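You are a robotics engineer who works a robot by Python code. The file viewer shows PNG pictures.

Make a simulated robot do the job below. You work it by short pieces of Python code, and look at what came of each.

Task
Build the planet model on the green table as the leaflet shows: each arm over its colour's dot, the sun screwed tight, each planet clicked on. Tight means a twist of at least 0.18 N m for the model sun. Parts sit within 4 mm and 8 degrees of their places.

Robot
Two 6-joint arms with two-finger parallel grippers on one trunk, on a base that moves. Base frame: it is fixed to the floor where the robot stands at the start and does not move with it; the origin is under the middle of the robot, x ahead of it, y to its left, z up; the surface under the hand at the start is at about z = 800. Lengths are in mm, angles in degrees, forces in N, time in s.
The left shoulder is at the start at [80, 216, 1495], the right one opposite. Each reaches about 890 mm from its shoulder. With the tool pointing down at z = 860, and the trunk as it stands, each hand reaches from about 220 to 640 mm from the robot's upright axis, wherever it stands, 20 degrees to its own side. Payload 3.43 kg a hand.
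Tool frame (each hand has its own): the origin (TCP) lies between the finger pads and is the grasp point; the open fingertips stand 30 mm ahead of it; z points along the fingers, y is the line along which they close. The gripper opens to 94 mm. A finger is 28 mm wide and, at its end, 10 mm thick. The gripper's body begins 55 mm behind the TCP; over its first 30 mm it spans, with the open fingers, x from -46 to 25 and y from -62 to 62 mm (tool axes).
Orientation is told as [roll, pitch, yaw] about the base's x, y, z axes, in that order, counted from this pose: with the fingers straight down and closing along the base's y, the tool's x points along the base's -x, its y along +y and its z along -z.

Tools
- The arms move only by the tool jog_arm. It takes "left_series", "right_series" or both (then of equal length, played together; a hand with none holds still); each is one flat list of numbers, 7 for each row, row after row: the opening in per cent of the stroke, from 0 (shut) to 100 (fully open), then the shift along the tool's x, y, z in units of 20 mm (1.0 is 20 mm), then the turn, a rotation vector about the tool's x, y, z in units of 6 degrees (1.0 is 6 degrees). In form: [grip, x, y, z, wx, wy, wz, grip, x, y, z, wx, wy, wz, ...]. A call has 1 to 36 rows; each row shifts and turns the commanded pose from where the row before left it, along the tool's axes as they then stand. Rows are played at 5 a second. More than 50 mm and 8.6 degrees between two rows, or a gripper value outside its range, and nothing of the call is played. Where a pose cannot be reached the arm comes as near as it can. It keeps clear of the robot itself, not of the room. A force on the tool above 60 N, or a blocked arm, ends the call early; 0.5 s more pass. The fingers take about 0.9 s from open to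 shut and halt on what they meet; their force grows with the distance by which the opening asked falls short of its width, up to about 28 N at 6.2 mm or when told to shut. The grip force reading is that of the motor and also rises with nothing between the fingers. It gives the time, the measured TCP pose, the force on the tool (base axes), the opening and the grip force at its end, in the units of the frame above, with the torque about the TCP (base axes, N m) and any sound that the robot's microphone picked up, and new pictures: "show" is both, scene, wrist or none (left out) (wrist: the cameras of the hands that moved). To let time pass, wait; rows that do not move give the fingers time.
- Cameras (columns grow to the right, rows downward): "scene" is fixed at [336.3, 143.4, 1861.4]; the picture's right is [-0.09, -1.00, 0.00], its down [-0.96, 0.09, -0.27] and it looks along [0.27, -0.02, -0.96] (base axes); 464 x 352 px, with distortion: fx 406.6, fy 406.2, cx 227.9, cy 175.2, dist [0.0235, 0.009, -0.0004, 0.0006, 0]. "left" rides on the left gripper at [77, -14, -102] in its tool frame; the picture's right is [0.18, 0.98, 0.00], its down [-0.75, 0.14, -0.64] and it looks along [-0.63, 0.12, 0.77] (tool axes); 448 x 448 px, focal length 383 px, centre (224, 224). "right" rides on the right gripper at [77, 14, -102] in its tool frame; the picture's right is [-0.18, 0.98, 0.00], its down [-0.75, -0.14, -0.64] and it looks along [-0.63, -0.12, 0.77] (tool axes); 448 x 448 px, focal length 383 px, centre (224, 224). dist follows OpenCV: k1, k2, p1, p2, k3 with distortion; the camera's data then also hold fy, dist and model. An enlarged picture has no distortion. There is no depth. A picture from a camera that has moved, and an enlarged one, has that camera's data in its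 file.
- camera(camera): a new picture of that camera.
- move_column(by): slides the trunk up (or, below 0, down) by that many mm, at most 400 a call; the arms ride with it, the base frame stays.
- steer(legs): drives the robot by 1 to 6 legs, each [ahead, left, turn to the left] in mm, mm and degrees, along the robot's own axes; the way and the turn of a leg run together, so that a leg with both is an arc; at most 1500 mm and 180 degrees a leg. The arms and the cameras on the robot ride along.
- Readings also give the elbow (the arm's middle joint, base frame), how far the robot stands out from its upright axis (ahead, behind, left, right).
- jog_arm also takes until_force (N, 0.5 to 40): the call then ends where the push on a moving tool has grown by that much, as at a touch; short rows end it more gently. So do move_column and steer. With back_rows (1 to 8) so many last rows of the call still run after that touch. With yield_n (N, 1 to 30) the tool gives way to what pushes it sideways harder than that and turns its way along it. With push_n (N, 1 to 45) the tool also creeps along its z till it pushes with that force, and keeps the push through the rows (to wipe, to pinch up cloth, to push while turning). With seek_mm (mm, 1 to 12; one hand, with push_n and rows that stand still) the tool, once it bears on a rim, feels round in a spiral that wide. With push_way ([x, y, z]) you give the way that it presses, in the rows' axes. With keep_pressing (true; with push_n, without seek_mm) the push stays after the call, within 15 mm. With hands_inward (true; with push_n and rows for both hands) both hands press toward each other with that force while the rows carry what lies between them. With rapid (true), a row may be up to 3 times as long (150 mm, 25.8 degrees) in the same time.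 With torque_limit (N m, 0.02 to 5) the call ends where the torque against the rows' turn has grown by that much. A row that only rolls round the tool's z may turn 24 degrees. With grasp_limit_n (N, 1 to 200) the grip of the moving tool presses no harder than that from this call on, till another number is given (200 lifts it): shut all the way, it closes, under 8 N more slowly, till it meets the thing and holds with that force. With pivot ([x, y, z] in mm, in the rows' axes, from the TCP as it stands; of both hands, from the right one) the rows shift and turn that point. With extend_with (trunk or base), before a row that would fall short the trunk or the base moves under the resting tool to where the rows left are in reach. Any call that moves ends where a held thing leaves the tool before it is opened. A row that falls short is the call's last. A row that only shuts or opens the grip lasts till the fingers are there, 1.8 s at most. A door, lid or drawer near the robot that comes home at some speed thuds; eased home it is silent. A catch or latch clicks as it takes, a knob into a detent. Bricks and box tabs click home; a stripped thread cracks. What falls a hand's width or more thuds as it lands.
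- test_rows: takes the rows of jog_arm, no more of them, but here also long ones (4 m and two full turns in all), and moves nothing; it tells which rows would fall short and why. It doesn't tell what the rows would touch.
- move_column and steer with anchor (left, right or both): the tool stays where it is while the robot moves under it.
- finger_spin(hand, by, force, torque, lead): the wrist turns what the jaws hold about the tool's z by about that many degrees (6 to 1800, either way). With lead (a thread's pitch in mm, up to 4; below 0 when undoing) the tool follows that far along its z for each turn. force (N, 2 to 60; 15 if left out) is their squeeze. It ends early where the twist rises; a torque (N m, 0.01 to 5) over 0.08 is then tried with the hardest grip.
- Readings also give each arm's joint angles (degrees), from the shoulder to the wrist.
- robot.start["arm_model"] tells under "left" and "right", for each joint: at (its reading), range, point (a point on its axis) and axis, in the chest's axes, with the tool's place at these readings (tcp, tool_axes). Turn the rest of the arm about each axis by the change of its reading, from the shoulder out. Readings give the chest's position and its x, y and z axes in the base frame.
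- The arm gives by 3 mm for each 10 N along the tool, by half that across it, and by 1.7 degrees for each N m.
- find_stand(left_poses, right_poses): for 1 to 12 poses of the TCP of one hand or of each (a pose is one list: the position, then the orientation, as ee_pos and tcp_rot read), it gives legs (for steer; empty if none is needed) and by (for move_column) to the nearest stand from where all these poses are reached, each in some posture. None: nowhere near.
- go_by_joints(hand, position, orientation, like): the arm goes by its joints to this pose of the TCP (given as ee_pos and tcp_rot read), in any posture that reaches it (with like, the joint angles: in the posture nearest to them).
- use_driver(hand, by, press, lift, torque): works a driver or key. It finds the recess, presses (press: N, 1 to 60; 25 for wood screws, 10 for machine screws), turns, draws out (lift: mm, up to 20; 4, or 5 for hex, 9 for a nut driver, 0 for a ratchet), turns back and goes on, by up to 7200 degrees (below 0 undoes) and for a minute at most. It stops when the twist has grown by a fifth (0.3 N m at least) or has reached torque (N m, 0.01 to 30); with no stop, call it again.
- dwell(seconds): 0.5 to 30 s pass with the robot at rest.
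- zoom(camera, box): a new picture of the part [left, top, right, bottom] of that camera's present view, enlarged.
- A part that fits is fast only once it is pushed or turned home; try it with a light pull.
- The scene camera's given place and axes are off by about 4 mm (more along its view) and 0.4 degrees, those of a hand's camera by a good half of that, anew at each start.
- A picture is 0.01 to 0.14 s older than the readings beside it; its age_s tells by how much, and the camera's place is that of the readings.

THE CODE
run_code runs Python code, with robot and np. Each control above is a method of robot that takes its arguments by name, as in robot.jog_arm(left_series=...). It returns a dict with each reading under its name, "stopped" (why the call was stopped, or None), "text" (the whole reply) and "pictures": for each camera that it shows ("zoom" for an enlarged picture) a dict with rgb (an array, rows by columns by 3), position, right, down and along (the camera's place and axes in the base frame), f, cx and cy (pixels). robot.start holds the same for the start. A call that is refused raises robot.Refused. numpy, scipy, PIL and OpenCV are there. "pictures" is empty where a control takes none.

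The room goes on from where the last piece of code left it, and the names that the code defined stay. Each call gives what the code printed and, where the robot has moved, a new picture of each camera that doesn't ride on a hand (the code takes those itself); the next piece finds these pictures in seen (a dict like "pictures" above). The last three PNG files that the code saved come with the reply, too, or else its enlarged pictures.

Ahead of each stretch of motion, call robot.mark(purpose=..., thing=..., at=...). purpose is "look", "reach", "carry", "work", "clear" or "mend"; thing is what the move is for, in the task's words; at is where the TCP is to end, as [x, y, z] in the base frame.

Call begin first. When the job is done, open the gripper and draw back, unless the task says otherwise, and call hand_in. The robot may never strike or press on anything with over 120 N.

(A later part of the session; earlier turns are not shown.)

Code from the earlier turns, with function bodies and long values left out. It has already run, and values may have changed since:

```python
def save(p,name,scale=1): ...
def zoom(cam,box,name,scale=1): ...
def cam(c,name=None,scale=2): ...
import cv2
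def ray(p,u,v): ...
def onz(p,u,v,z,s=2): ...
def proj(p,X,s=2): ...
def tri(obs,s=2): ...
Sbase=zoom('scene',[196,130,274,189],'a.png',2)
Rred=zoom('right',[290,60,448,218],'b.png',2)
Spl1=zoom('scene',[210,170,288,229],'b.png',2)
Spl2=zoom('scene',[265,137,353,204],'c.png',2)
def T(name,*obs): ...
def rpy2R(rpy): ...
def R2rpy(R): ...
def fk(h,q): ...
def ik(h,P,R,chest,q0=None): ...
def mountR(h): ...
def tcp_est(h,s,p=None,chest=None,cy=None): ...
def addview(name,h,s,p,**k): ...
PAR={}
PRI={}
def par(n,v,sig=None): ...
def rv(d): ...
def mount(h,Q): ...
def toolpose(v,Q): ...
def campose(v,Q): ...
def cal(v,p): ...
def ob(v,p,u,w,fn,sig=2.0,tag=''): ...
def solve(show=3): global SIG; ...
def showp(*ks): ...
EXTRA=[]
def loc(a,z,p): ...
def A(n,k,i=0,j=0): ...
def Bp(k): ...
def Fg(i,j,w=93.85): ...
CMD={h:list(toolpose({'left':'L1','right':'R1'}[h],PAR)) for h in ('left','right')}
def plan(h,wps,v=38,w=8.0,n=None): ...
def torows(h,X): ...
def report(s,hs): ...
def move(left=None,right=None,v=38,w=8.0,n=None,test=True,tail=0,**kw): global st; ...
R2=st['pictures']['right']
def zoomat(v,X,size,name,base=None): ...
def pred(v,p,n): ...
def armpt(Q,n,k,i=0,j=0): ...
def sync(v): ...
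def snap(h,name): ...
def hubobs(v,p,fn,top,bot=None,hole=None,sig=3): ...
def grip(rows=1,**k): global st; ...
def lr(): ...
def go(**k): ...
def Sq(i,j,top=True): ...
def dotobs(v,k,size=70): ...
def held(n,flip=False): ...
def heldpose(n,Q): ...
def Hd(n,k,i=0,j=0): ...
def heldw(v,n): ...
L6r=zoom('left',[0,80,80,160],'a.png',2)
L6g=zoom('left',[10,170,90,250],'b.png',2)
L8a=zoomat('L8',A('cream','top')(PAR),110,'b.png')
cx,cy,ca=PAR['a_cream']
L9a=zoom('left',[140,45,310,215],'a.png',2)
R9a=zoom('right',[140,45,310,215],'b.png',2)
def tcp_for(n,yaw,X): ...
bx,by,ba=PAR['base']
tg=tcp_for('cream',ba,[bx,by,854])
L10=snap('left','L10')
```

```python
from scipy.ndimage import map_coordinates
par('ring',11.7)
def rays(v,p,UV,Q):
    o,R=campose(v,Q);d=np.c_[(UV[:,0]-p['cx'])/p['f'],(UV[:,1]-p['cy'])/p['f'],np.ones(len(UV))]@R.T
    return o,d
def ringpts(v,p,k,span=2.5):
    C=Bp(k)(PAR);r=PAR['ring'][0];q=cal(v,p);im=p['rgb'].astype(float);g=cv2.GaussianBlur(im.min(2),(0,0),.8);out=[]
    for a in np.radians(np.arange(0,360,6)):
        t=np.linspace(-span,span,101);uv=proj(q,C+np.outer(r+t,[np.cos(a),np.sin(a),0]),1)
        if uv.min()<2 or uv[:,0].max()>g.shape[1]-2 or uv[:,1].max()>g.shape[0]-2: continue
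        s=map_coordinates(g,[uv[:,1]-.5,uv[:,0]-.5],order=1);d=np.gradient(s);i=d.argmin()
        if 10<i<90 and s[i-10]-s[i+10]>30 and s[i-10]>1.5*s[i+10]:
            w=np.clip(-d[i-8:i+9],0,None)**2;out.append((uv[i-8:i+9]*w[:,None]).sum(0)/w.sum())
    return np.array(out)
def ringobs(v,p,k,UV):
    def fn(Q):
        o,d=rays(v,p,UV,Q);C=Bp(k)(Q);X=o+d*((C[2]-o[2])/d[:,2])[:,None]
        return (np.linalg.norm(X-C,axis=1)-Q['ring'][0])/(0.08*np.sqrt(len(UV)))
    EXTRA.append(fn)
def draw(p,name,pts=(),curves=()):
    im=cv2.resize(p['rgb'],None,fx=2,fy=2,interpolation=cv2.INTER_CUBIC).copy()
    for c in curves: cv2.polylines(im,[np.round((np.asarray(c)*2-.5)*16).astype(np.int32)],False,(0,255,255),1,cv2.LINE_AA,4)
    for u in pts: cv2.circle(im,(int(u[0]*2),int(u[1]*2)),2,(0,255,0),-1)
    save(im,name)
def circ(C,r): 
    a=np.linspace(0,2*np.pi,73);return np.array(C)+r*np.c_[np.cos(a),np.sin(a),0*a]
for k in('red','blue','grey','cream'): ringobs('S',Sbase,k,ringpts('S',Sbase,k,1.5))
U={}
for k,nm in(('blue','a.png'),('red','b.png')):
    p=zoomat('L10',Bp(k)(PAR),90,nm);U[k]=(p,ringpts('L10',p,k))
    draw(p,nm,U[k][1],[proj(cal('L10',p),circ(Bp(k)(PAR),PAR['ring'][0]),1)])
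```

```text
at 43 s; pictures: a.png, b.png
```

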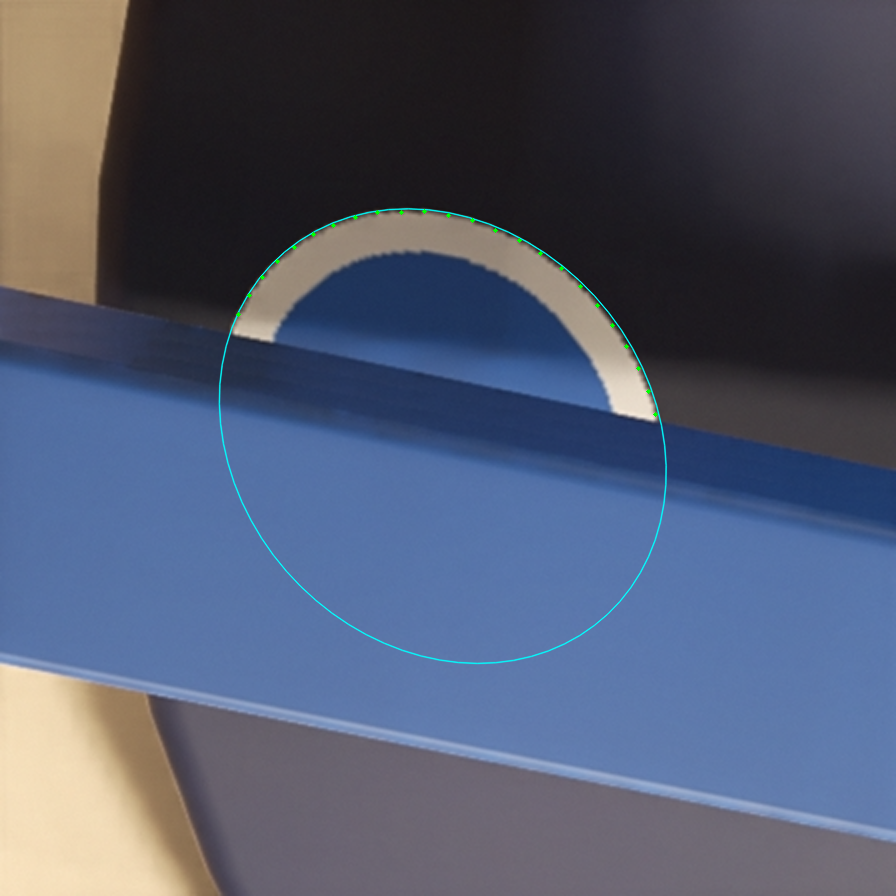

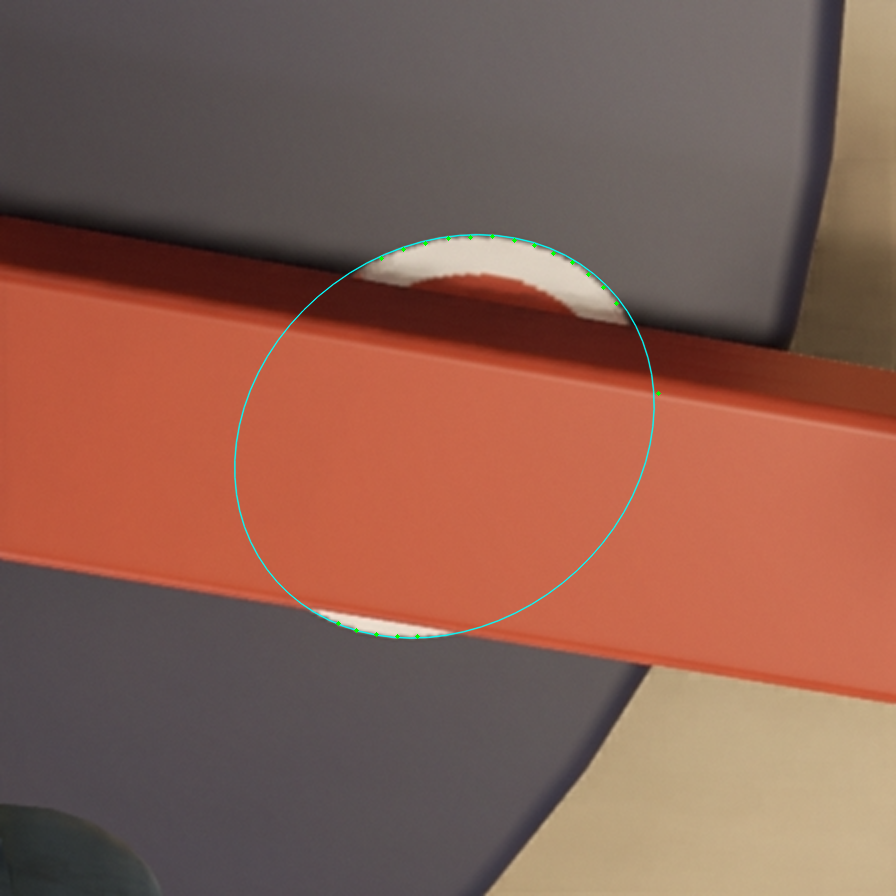

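```python
for k in U: ringobs('L10',U[k][0],k,U[k][1])
solve();heldw('L10','cream');sync('L10')
bx,by,ba=PAR['base'];tg=tcp_for('cream',ba,[bx,by,854]);print(tg)
go(left=[([tg[0],tg[1],931],ba-.3,None),([tg[0],tg[1],tg[2]-1.5],ba-.3,None)],v=5,until_force=9)
lr()
```

```text
rms 0.4969383524010176
tcp [688.4   96.86 932.56] hub bottom [687.02  97.05 899.26] [  -0.19   -0.3  -179.72] stud [685.32  97.94 896.64] => tcp xy [686.69  97.75 929.94]
[686.7   97.93 887.3 ]
test: every row is in reach
t 45.9 stopped None trunk [-766.0, 74.0]
  * left joints allow a turn about the tool's z of : [190.0, -150.0]
  left est [685.83  98.64 888.9 ] [-0.31 -0.08 -0.37] | est-cmd [-0.88  0.72  3.1 ] | F [1.7, -1.3, 1.0] T [-0.06, -0.06, -0.02] w 25.5 gf 27.6
at 46 s; pictures: scene, lr.png
```

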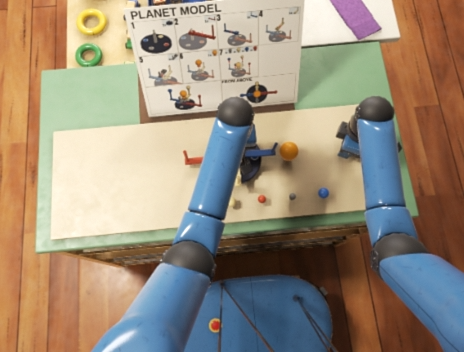

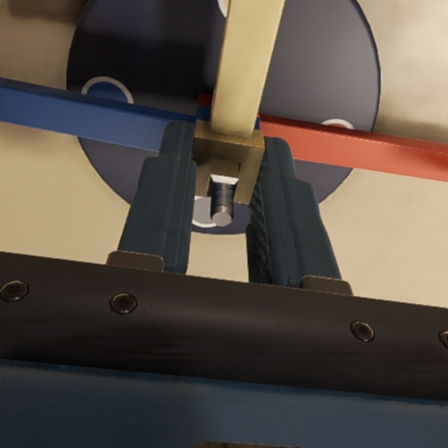

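```python
go(left=[(CMD['left'][0]+[0.3,-0.3,-2.2],None,None)],v=3,until_force=4)
L11=snap('left','L11')
robot.mark(purpose='clear',thing='cream arm',at=[540,290,960])
grip(left=45)
sync('L11')
go(left=[([686,98,930],0,45),([650,150,968],0,45),([540,290,960],[0,-15,0],50)],v=38)
S5=zoom('scene',[170,110,310,216],'c.png',2)
```

```text
test: every row is in reach
t 47.3 stopped stopped in row 3 (left hand): the force on the tool changed by as much as was asked; the commanded pose now lies on the row's line, as far along as the tool got trunk [-766.0, 74.0]
  * left joints allow a turn about the tool's z of : [190.0, -150.0]
  * stopped in row 3 (left hand) : the force on the tool changed by as much as was asked; the commanded pose now lies on the row's line, as far along as the tool got
  left est [686.05  98.79 888.09] [-0.19 -0.18 -0.31] | est-cmd [-0.95  1.16  4.48] | F [2.5, 0.4, 1.6] T [0.0, -0.1, 0.0] w 25.5 gf 27.8
L11 [686.05  98.79 888.09] [-0.19 -0.18 -0.31] [[-0.3, -0.4, 0.0], [-1.0, 1.4, -0.2], [1.3, -1.0, 0.2]]
t 48.1 stopped None trunk [-766.0, 74.0]
  * left_mean force : [1.08, -0.06, 0.57]
  * right_mean force : [0.11, -0.07, -0.02]
  * left joints allow a turn about the tool's z of : [190.0, -150.0]
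  left est [684.83  98.29 886.52] [-0.16 -0.07 -0.29] | est-cmd [-1.22 -0.5  -1.57] | F [-0.5, -0.1, -0.7] T [0.0, 0.02, -0.01] w 42.4 gf 0.2
test: every row is in reach
t 50.5 stopped None trunk [-766.0, 74.0]
  * left joints allow a turn about the tool's z of : [170.0, -170.0]
  left est [540.42 289.39 961.03] [  0.16 -14.74  -0.05] | est-cmd [ 0.42 -0.61  1.03] | F [-0.3, -0.2, -1.2] T [-0.02, 0.0, 0.0] w 46.2 gf 0.2
at 50 s; pictures: scene, c.png
```

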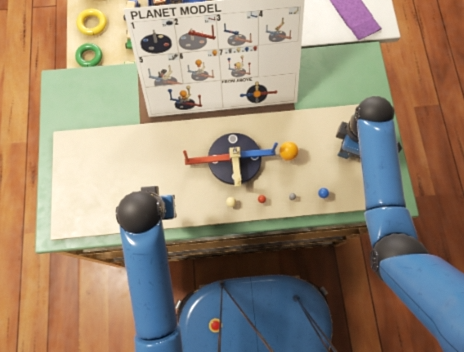

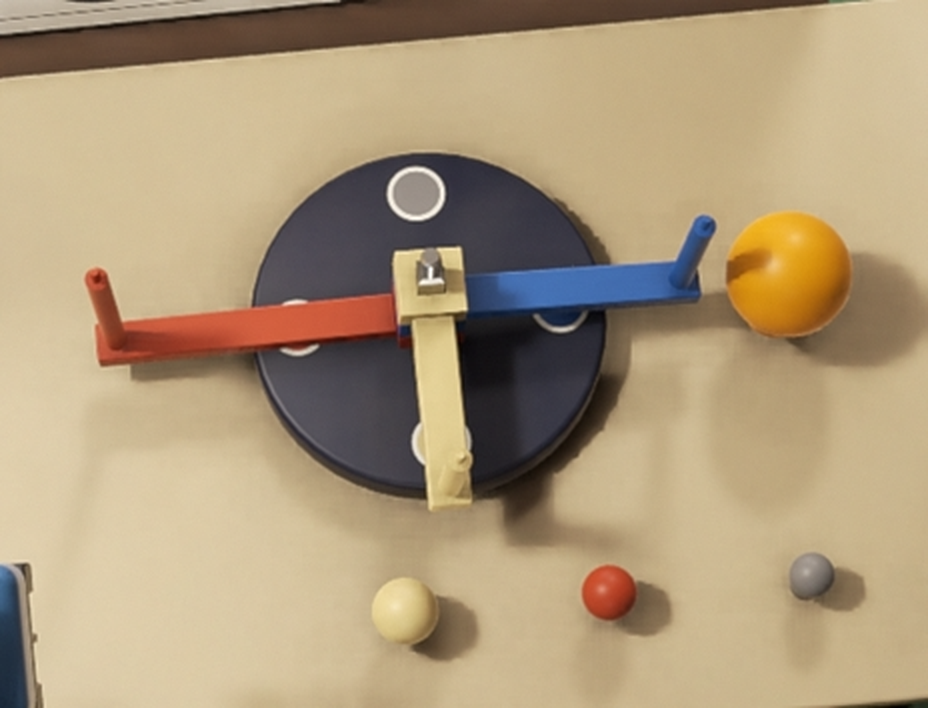

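```python
LEV={'red':0,'blue':1,'cream':2,'grey':3};DIR={'red':90,'blue':-90,'cream':180,'grey':0}
def nominal(n,k,i=0,j=0,Q=None):
    Q=Q or PAR
    return loc(Q['base']+[0,0,DIR[n]],Q['zt'][0]+Q['bd'][1]+14*LEV[n],armpt(Q,n,k,i,j))
def wire(v,p,names):
    q=cal(v,p);cs=[]
    for n in names:
        cs.append(proj(q,[nominal(n,'top',i,j) for i,j in[(-1,-1),(-1,1),(1,1),(1,-1),(-1,-1)]],1))
        cs.append(proj(q,[nominal(n,'end',0,-1),nominal(n,'end',0,1)],1))
        cs.append(proj(q,circ(nominal(n,'pin'),1.2),1));cs.append(proj(q,circ(nominal(n,'post'),4),1))
    return cs
S5a=zoom('scene',[205,141,269,190],'a.png',2)
draw(S5a,'b.png',curves=wire('S',S5a,['cream']))
draw(S5,'c.png',curves=wire('S',S5,['cream','red','blue']))
```

```text
at 50 s; pictures: a.png, b.png, c.png
```

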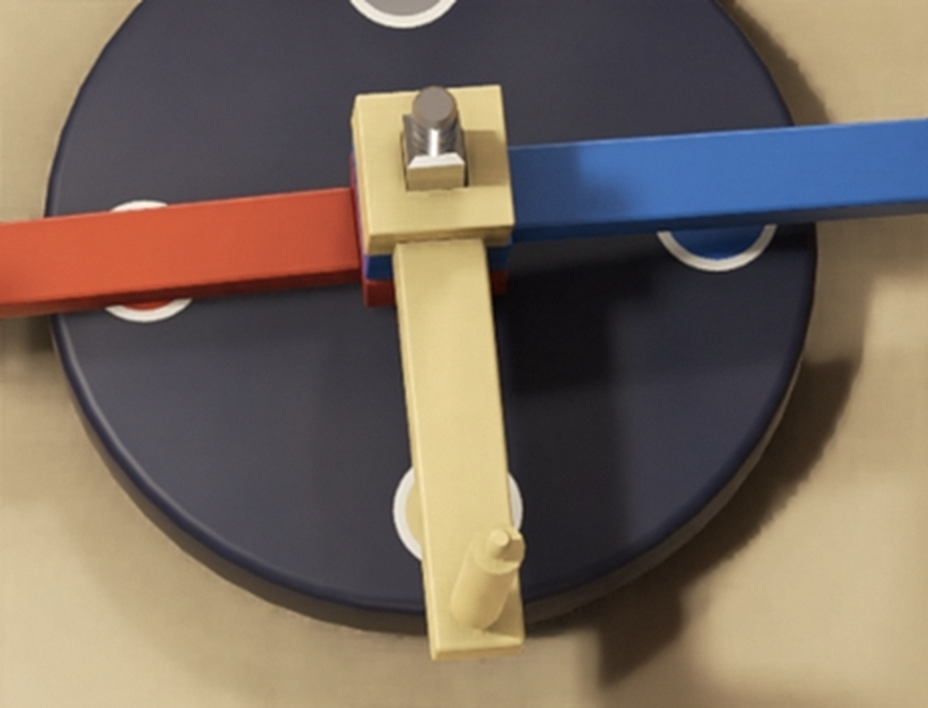

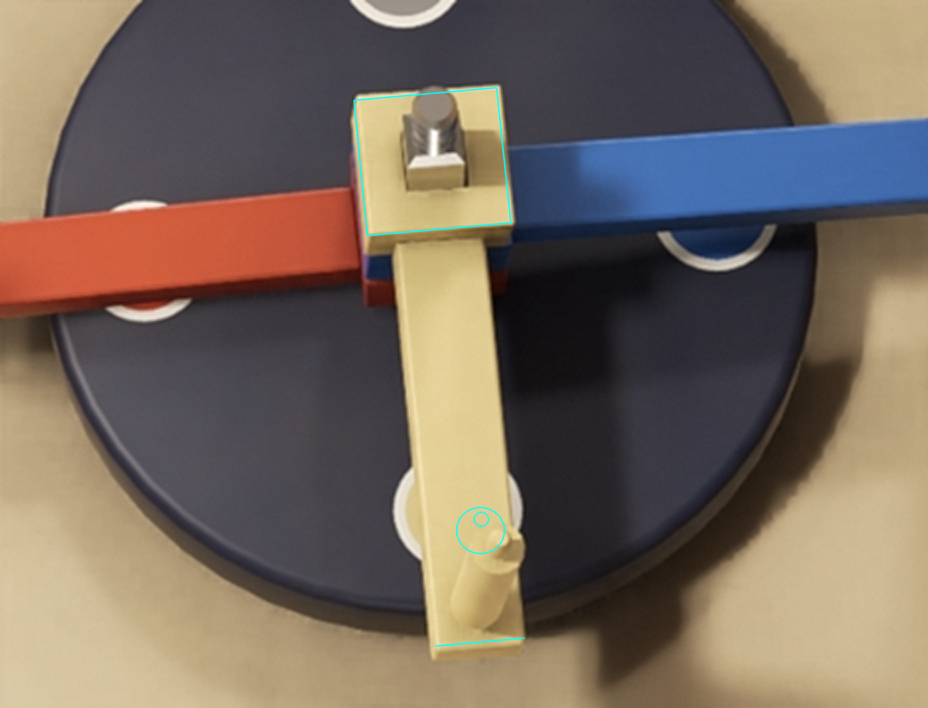

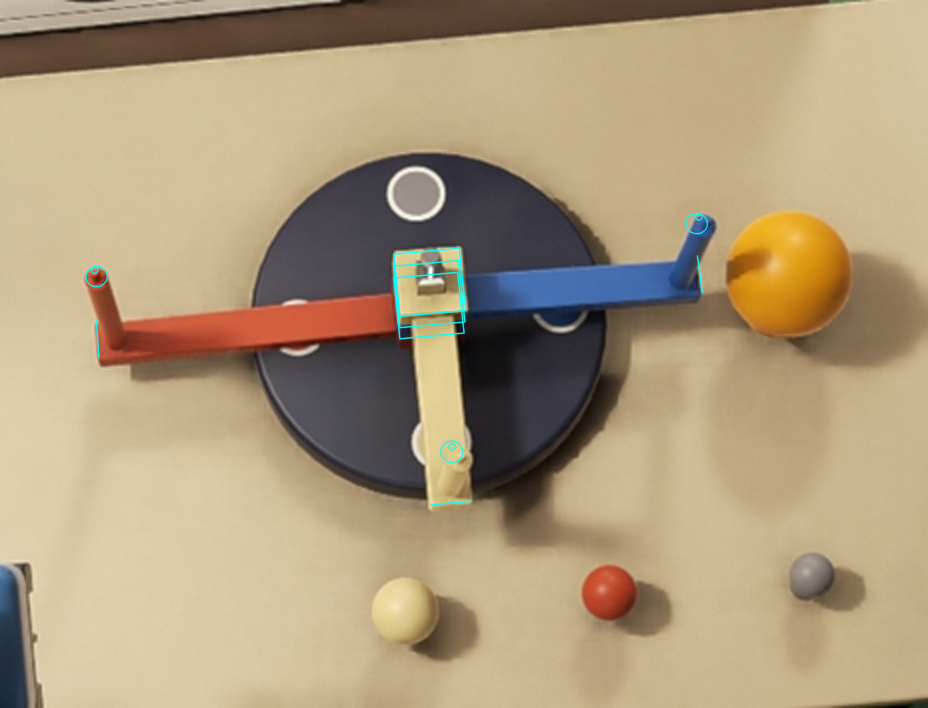

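```python
R11=snap('right','R11');sync('R11')
bx,by,ba=PAR['base'];tg=tcp_for('grey',ba+180,[bx,by,868]);print(tg)
robot.mark(purpose='carry',thing='grey arm',at=tg.tolist())
go(right=[([683,-197,890],66,None),([684,-90,965],105,None),([685,40,974],155,None),([tg[0],tg[1],955],ba+179,None),([tg[0],tg[1],937],ba+180,None)],v=38)
R12=snap('right','R12');save(R12,'l.png',2)
heldw('R12','grey')
U={}
for k,nm in(('blue','a.png'),('red','b.png')):
    p=zoomat('R12',Bp(k)(PAR),90,nm);U[k]=(p,ringpts('R12',p,k))
    draw(p,nm,U[k][1],[proj(cal('R12',p),circ(Bp(k)(PAR),PAR['ring'][0]),1)])
```

```text
R11 [ 683.09 -201.14  841.49] [-0.25 -0.06 63.34] [[-1.1, 0.0, -1.1], [-0.2, 0.9, 0.1], [1.3, -0.9, 1.0]]
[684.94  97.74 901.36]
test: every row is in reach
t 54.5 stopped None trunk [-766.0, 74.0]
  * right joints allow a turn about the tool's z of : [320.0, -20.0]
  right est [685.36  98.15 937.56] [  0.     0.01 179.64] | est-cmd [0.41 0.4  0.56] | F [0.7, -0.5, 0.2] T [0.0, -0.03, 0.03] w 25.5 gf 28.1
R12 [685.36  98.15 937.56] [  0.     0.01 179.64] [[-0.1, -0.2, -0.7], [-0.7, 1.0, 0.4], [0.8, -0.7, 0.3]]
tcp [685.36  98.15 937.56] hub bottom [685.74  98.34 904.2 ] [-0.   -0.42 -0.32] stud [685.32  97.94 896.64] => tcp xy [684.94  97.75 930.  ]
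at 54 s; pictures: scene, l.png, a.png, b.png
```

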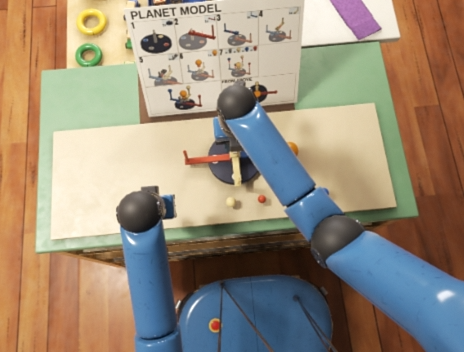

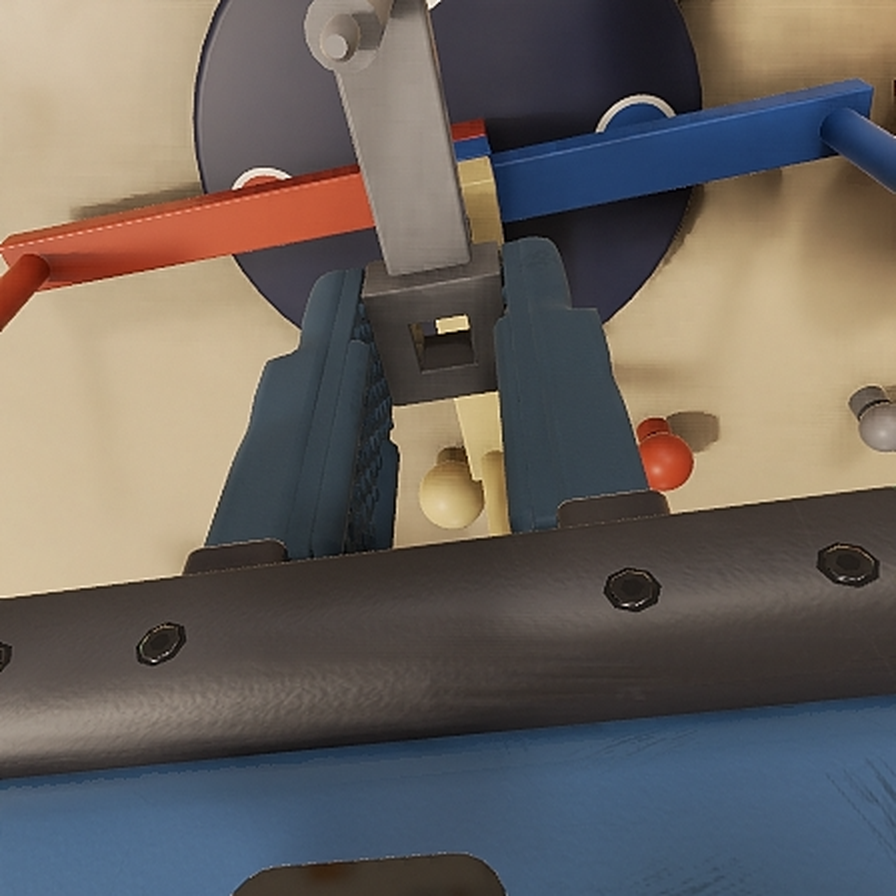

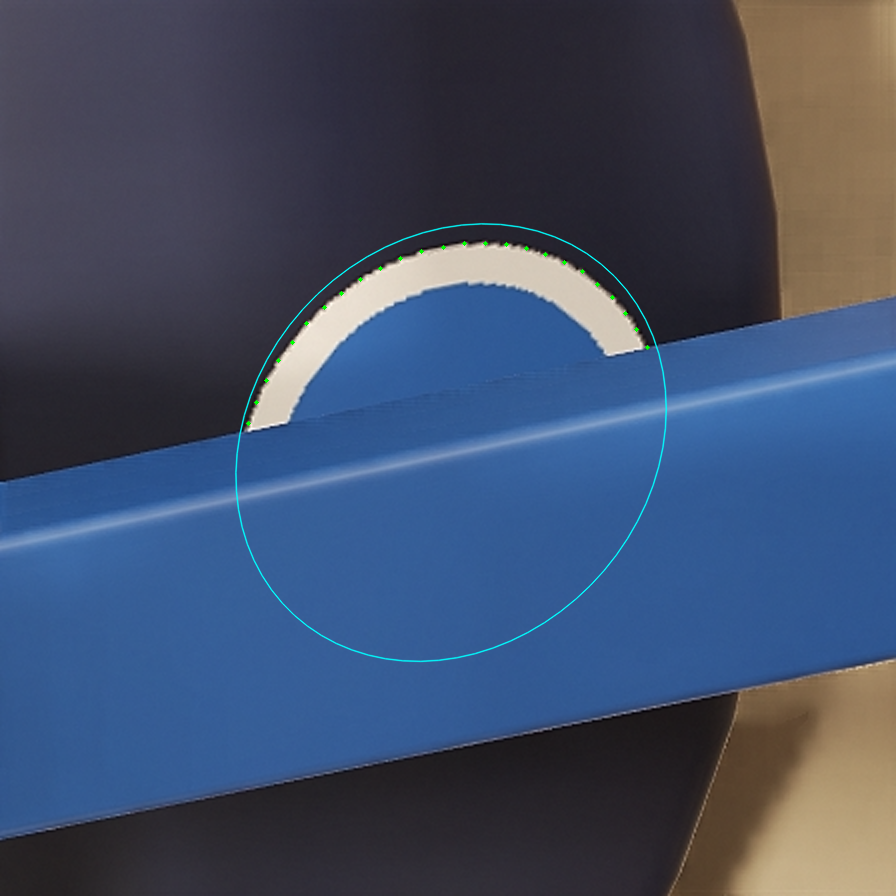

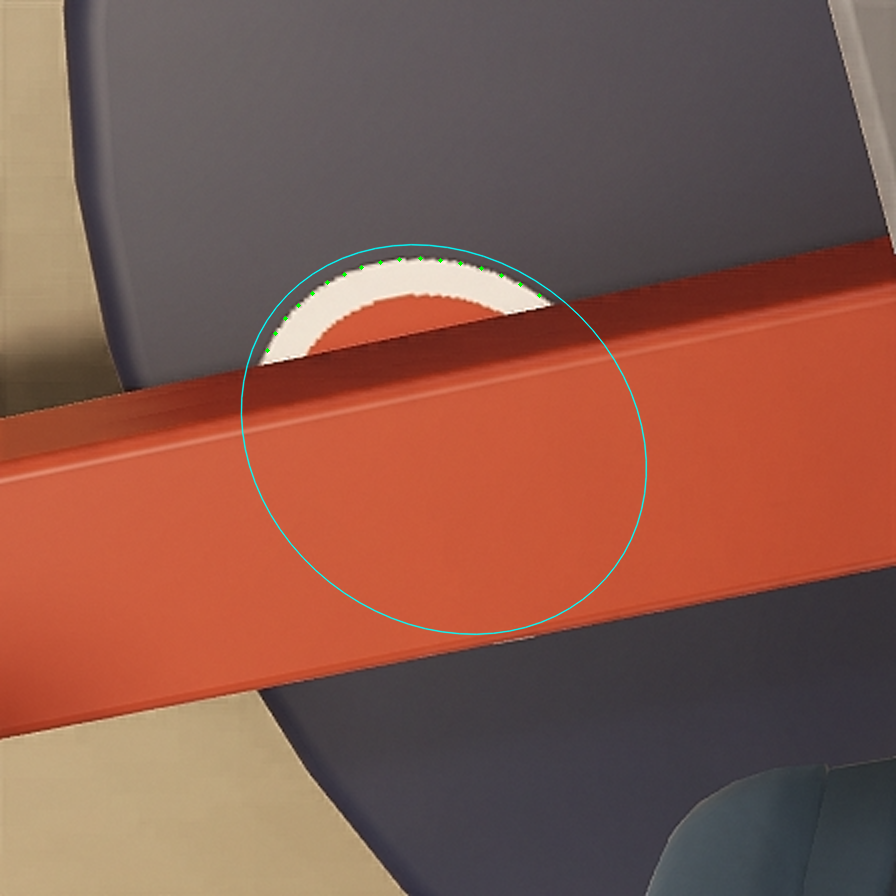

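```python
for k in U: ringobs('R12',U[k][0],k,U[k][1])
solve();heldw('R12','grey');sync('R12')
R12pin=zoom('right',[135,0,215,80],'a.png',2);R12c=zoom('right',[190,205,270,285],'b.png',2);R12r=zoom('right',[308,150,448,290],'c.png',2)
bx,by,ba=PAR['base'];tg=tcp_for('grey',ba+180,[bx,by,868]);print(tg,R2rpy(CMD['right'][1]))
assert R2rpy(CMD['right'][1])[2]>0
go(right=[([tg[0],tg[1],933],179.9,None),([tg[0],tg[1],tg[2]-3],179.9,None)],v=5,until_force=8)
R13=snap('right','R13');heldw('R13','grey')
```

```text
rms 0.5001895877535874
tcp [686.04  98.1  937.65] hub bottom [686.47  98.3  904.31] [ 0.01 -0.44 -0.29] stud [685.21  97.92 896.75] => tcp xy [684.77  97.73 930.1 ]
[684.78  97.73 901.35] [ -0.     0.01 179.77]
test: every row is in reach
t 56.7 stopped None trunk [-766.0, 74.0]
  * right joints allow a turn about the tool's z of : [320.0, -20.0]
  right est [684.1   98.34 901.15] [  0.03   0.04 179.66] | est-cmd [-0.68  0.62  2.81] | F [0.1, -0.5, 6.2] T [-0.02, -0.02, 0.04] w 25.5 gf 27.7
R13 [684.1   98.34 901.15] [  0.03   0.04 179.66] [[-1.0, -0.3, 0.4], [-0.7, 1.4, -0.1], [1.7, -1.1, -0.3]]
tcp [684.1   98.34 901.15] hub bottom [684.55  98.53 867.81] [-0.02 -0.45 -0.29] stud [685.21  97.92 896.75] => tcp xy [684.76  97.74 930.1 ]
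at 57 s; pictures: scene, a.png, b.png, c.png
```

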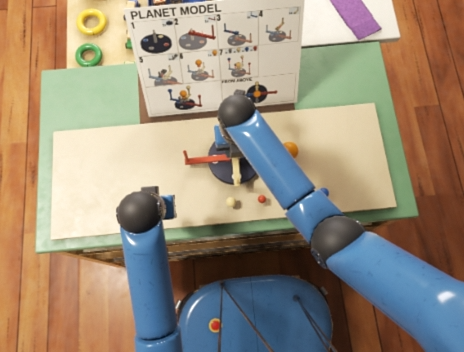

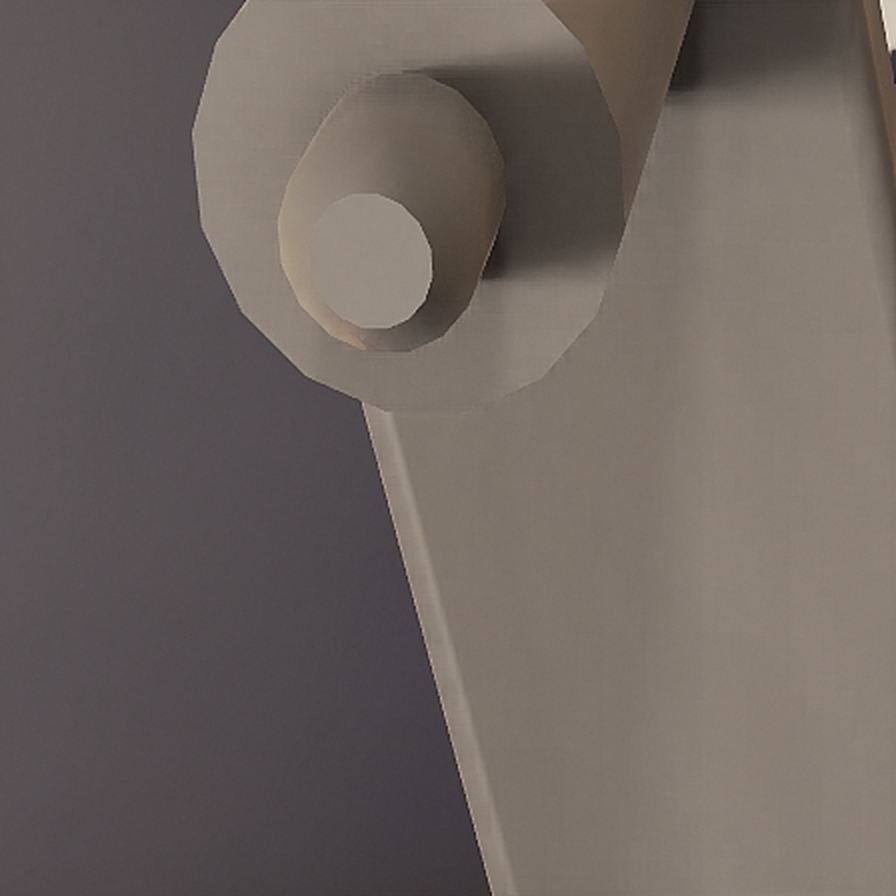

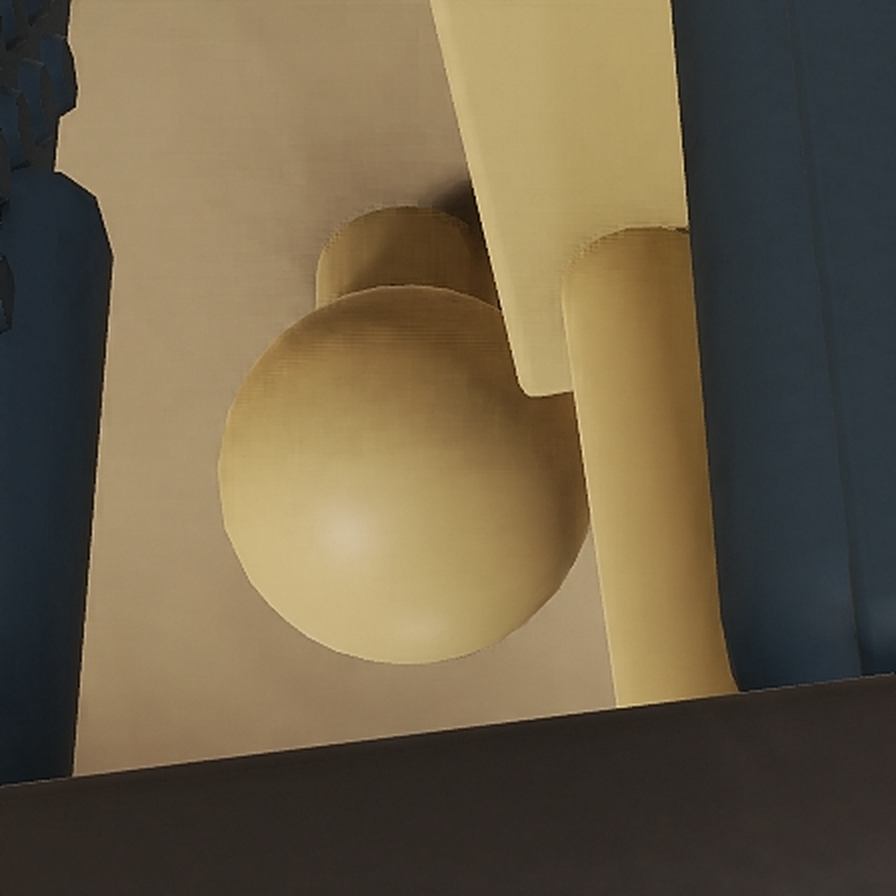

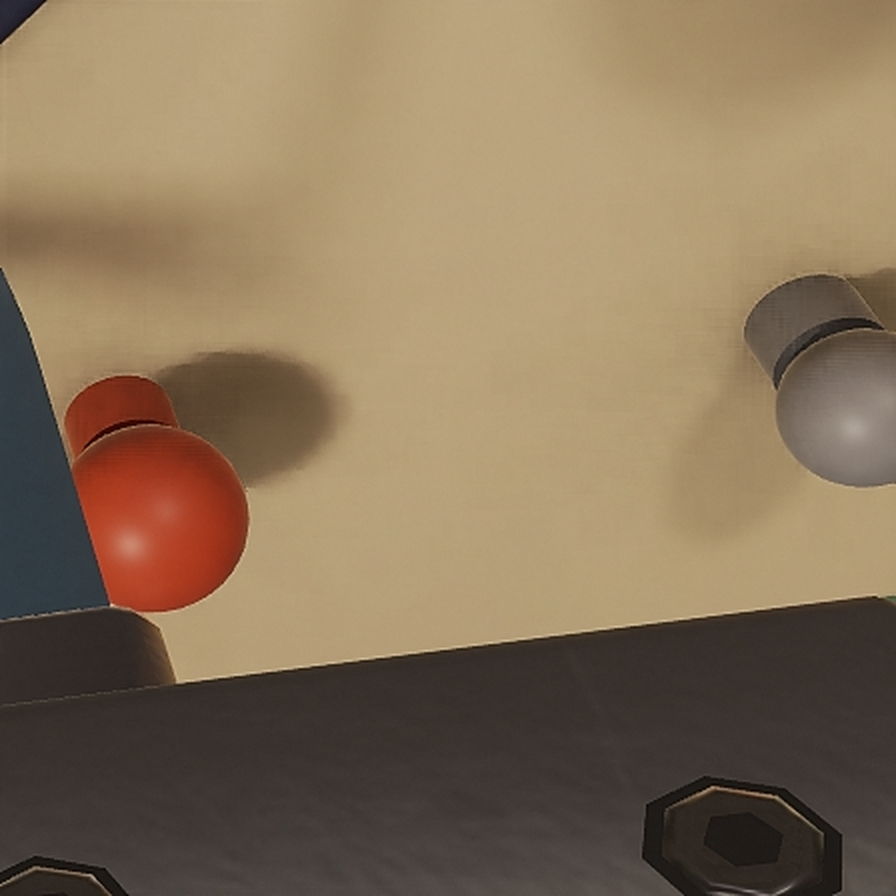

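```python
def basis(a):
    e1=np.cross([0,1,0],a);e1/=np.linalg.norm(e1);return e1,np.cross(a,e1)
def pix(p,d): return np.stack([p['cx']+p['f']*d[...,0]/d[...,2],p['cy']+p['f']*d[...,1]/d[...,2]],-1)
def dirs(p,UV):
    UV=np.atleast_2d(UV);d=np.c_[(UV[:,0]-p['cx'])/p['f'],(UV[:,1]-p['cy'])/p['f'],np.ones(len(UV))];return d/np.linalg.norm(d,axis=1)[:,None]
def cone(D):
    n=np.linalg.lstsq(D,np.ones(len(D)),rcond=None)[0];m=np.linalg.norm(n);return n/m,np.arccos(min(1,1/m))
def edge_on(im,uv):
    if uv.min()<1 or uv[:,0].max()>im.shape[1]-1 or uv[:,1].max()>im.shape[0]-1: return None
    s=np.stack([map_coordinates(im[...,c],[uv[:,1]-.5,uv[:,0]-.5],order=1) for c in range(3)],1)
    step=np.linalg.norm(uv[1]-uv[0]);d=np.linalg.norm(np.gradient(s,axis=0),axis=1)/step;i=d.argmax();k=max(1,int(1.5/step))
    if i<k or i>=len(d)-k or d[i]<2.0: return None
    w=d[i-k:i+k+1]**2;return (uv[i-k:i+k+1]*w[:,None]).sum(0)/w.sum()
def findsphere(p,pts=None,init=None,spans=(6,3)):
    a,al=cone(dirs(p,np.array(pts)/2)) if pts else init
    im=cv2.GaussianBlur(p['rgb'].astype(float),(0,0),.8);rng=np.random.default_rng(0)
    for span in spans:
        e1,e2=basis(a);E=[]
        for ph in np.radians(np.arange(0,360,4)):
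            t=al+np.linspace(-span,span,int(span*8)+1)/p['f']
            e=edge_on(im,pix(p,np.outer(np.cos(t),a)+np.outer(np.sin(t),np.cos(ph)*e1+np.sin(ph)*e2)))
            if e is not None: E.append(e)
        E=np.array(E);D=dirs(p,E);best=None
        for _ in range(300):
            a_,al_=cone(D[rng.choice(len(D),3,replace=False)]);m=np.abs(np.arccos(np.clip(D@a_,-1,1))-al_)*p['f']<0.8
            if best is None or m.sum()>best.sum(): best=m
        a,al=cone(D[best])
    return a,al,E[best]
def sphobs(v,p,fn,rname,res,sig=0.08):
    a,al,E=res;E=E[np.linspace(0,len(E)-1,8).astype(int)];D=dirs(p,E)
    W=D-np.outer(D@a,a);W/=np.linalg.norm(W,axis=1)[:,None];D=np.cos(al)*a+np.sin(al)*W
    def f(Q):
        o,R=campose(v,Q);c=(fn(Q)-o)@R;return (np.sqrt(np.maximum(c@c-(D@c)**2,0))-Q[rname][0])/sig
    EXTRA.append(f)
for n,v_,r_ in [('sun',[685,-47],[24,40]),('cream',[560,108],[13.5,24]),('red',[560,30],[11,22]),('grey',[560,-48],[9,20]),('blue',[560,-126],[14,25])]:
    par('p_'+n,v_);par('s_'+n,r_)
def Sp(n): return lambda Q: np.r_[Q['p_'+n],Q['zt'][0]+Q['s_'+n][1]]
jobs=[('S',Spl1,'cream',[(192,380),(252,320),(312,380),(252,441)]),('S',Spl1,'red',[(568,348),(617,298),(667,348),(617,398)]),('S',Spl2,'grey',[(254,628),(290,591),(327,628),(292,663)]),('S',Spl2,'blue',[(560,592),(617,535),(675,592),(617,647)]),('S',Spl2,'sun',[(154,150),(254,47),(356,148),(254,248)]),
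('L6',L6r,'red',[(159,470),(340,304),(564,515),(385,677)]),('L6',L6g,'grey',[(275,480),(410,355),(546,482),(412,604)]),('R12',R12c,'cream',[(218,475),(408,285),(408,664)]),('R12',R12r,'red',[(155,425),(249,518),(155,612)]),('R12',R12r,'grey',[(776,405),(860,329),(865,487)]),
('R2',R2,'sun',[(45,297),(180,405),(55,516)]),('R0',Rred,'sun',[(635,35),(690,135),(785,167),(880,143)])]
tiles=[]
for v,p,n,pts in jobs:
    res=findsphere(p,pts);sphobs(v,p,Sp(n),'s_'+n,res,0.2 if v in('S','R2') else .12)
    im=p['rgb'].copy()
    for u in res[2]: im[int(u[1]),int(u[0])]=(0,255,0)
    t=np.zeros((448,464,3),np.uint8);t[:im.shape[0],:im.shape[1]]=im;tiles.append(t);print(v,n,len(res[2]))
save(np.vstack([np.hstack(tiles[i:i+4]) for i in(0,4,8)]),'t.png')
solve();showp(*[a+n for n in('sun','cream','red','grey','blue') for a in('p_','s_')],'zt','base','bd')
print([np.abs(f(PAR)).max().round(1) for f in EXTRA])
```

```text
S cream 90
S red 90
S grey 72
S blue 90
S sun 68
L6 red 79
L6 grey 77
R12 cream 67
R12 red 56
R12 grey 50
R2 sun 52
R0 sun 32
rms 0.511375440534503
p_sun [681.43 -44.38] +- [0.21 0.2 ]
s_sun [24.69 40.46] +- [0.06 0.25]
p_cream [564.92 118.97] +- [0.22 0.22]
s_cream [12.94 20.46] +- [0.04 0.49]
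p_red [565.21  39.25] +- [0.21 0.21]
s_red [10.88 18.82] +- [0.04 0.48]
p_grey [565.05 -40.82] +- [0.22 0.24]
s_grey [ 8.94 16.46] +- [0.03 0.49]
p_blue [ 564.67 -120.14] +- [20.36 24.45]
s_blue [13.57 24.49] +- [ 1.26 94.78]
zt [807.89] +- [0.46]
base [685.24  98.01  -0.13] +- [0.19 0.18 0.06]
bd [52.82 18.06 71.67 88.79] +- [0.07 0.45 0.47 0.46]
[np.float64(1.7), np.float64(0.5), np.float64(0.4), np.float64(0.3), np.float64(0.3), np.float64(0.2), np.float64(0.9), np.float64(0.4), np.float64(0.5), np.float64(0.5), np.float64(1.9), np.float64(1.3), np.float64(0.0), np.float64(0.7), np.float64(0.5), np.float64(0.2), np.float64(0.3), np.float64(1.8), np.float64(0.7), np.float64(0.4), np.float64(0.6)]
at 57 s; pictures: t.png
```

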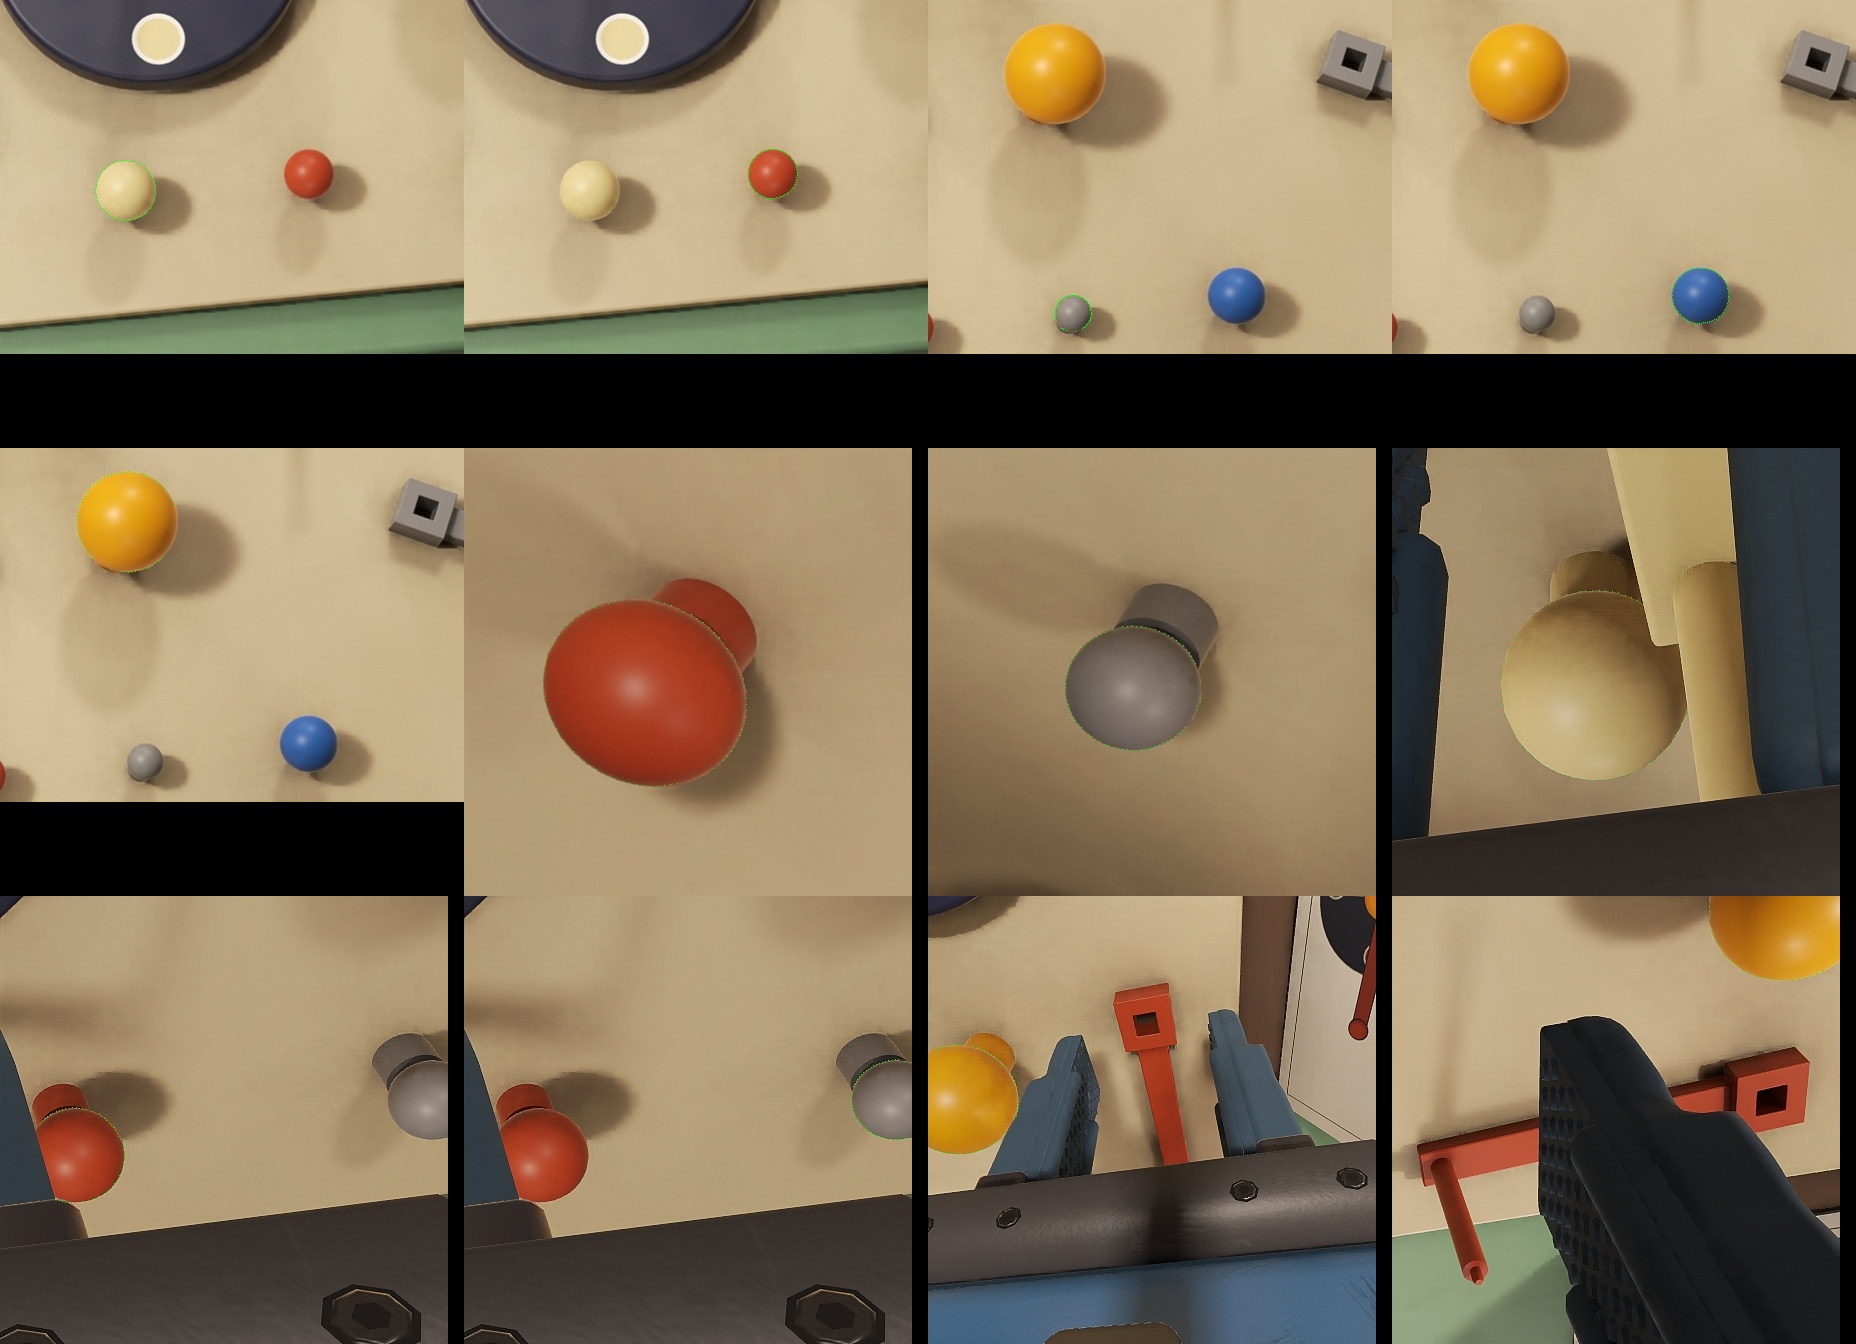

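```python
PRI['s_blue']=(np.array([13.5,21.0]),np.array([.3,.5]))
robot.mark(purpose='clear',thing='grey arm',at=[685,98,940])
grip(right=45)
snap('right','R14');sync('R14')
sx,sy,sz=Sp('sun')(PAR)
robot.mark(purpose='reach',thing='sun',at=[sx,sy,sz+20])
go(right=[([684.5,97.5,935],179,48),([683,40,968],145,65),([sx,sy+4,958],103,72),([sx,sy,915],100,72)],v=36)
R15=snap('right','R15');save(R15,'l.png',2)
def sphere_view(v,C,r,size,name,cv=None,spans=(14,5,3)):
    p=zoomat(v,C,size,name);o,R=campose(v,PAR);c=(C-o)@R;d=np.linalg.norm(c)
    res=findsphere(p,init=(c/d,np.arcsin(r/d)),spans=spans)
    e1,e2=basis(c/d);ph=np.linspace(0,2*np.pi,73);al=np.arcsin(r/d)
    draw(p,name,res[2],[pix(p,np.cos(al)*c/d+np.sin(al)*(np.outer(np.cos(ph),e1)+np.outer(np.sin(ph),e2)))])
    print(v,'sphere seen at',o+R@res[0]*r/np.sin(res[1]),'pred',C,len(res[2]))
    return p,res
p,res=sphere_view('R15',Sp('sun')(PAR),PAR['s_sun'][0],160,'a.png')
```

```text
t 58.4 stopped None trunk [-766.0, 74.0]
  * left_mean force : [0.0, -0.07, -0.08]
  * right_mean force : [-0.11, -0.03, 0.71]
  * right joints allow a turn about the tool's z of : [320.0, -20.0]
  right est [684.82  97.57 900.88] [  0.04  -0.1  179.66] | est-cmd [ 0.04 -0.15  2.53] | F [-1.1, 0.0, -0.1] T [0.01, 0.01, 0.0] w 42.3 gf 0.1
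R14 [684.82  97.57 900.88] [  0.04  -0.1  179.66] [[-0.6, -0.2, 0.7], [-0.1, 0.7, -0.7], [0.7, -0.5, -0.0]]
test: every row is in reach
t 61.7 stopped None trunk [-766.0, 74.0]
  * right joints allow a turn about the tool's z of : [250.0, -80.0]
  right est [679.8  -42.32 912.03] [-0.23 -0.   99.98] | est-cmd [-1.63  2.06 -2.97] | F [0.5, 0.0, -0.7] T [0.01, 0.02, 0.02] w 68.1 gf 0.2
R15 [679.8  -42.32 912.03] [-0.23 -0.   99.98] [[-0.3, -1.2, -0.3], [-0.5, 1.9, 0.3], [0.8, -0.7, 0.1]]
R15 sphere seen at [681.22 -43.98 848.95] pred [681.43 -44.38 848.35] 81
at 62 s; pictures: scene, l.png, a.png
```

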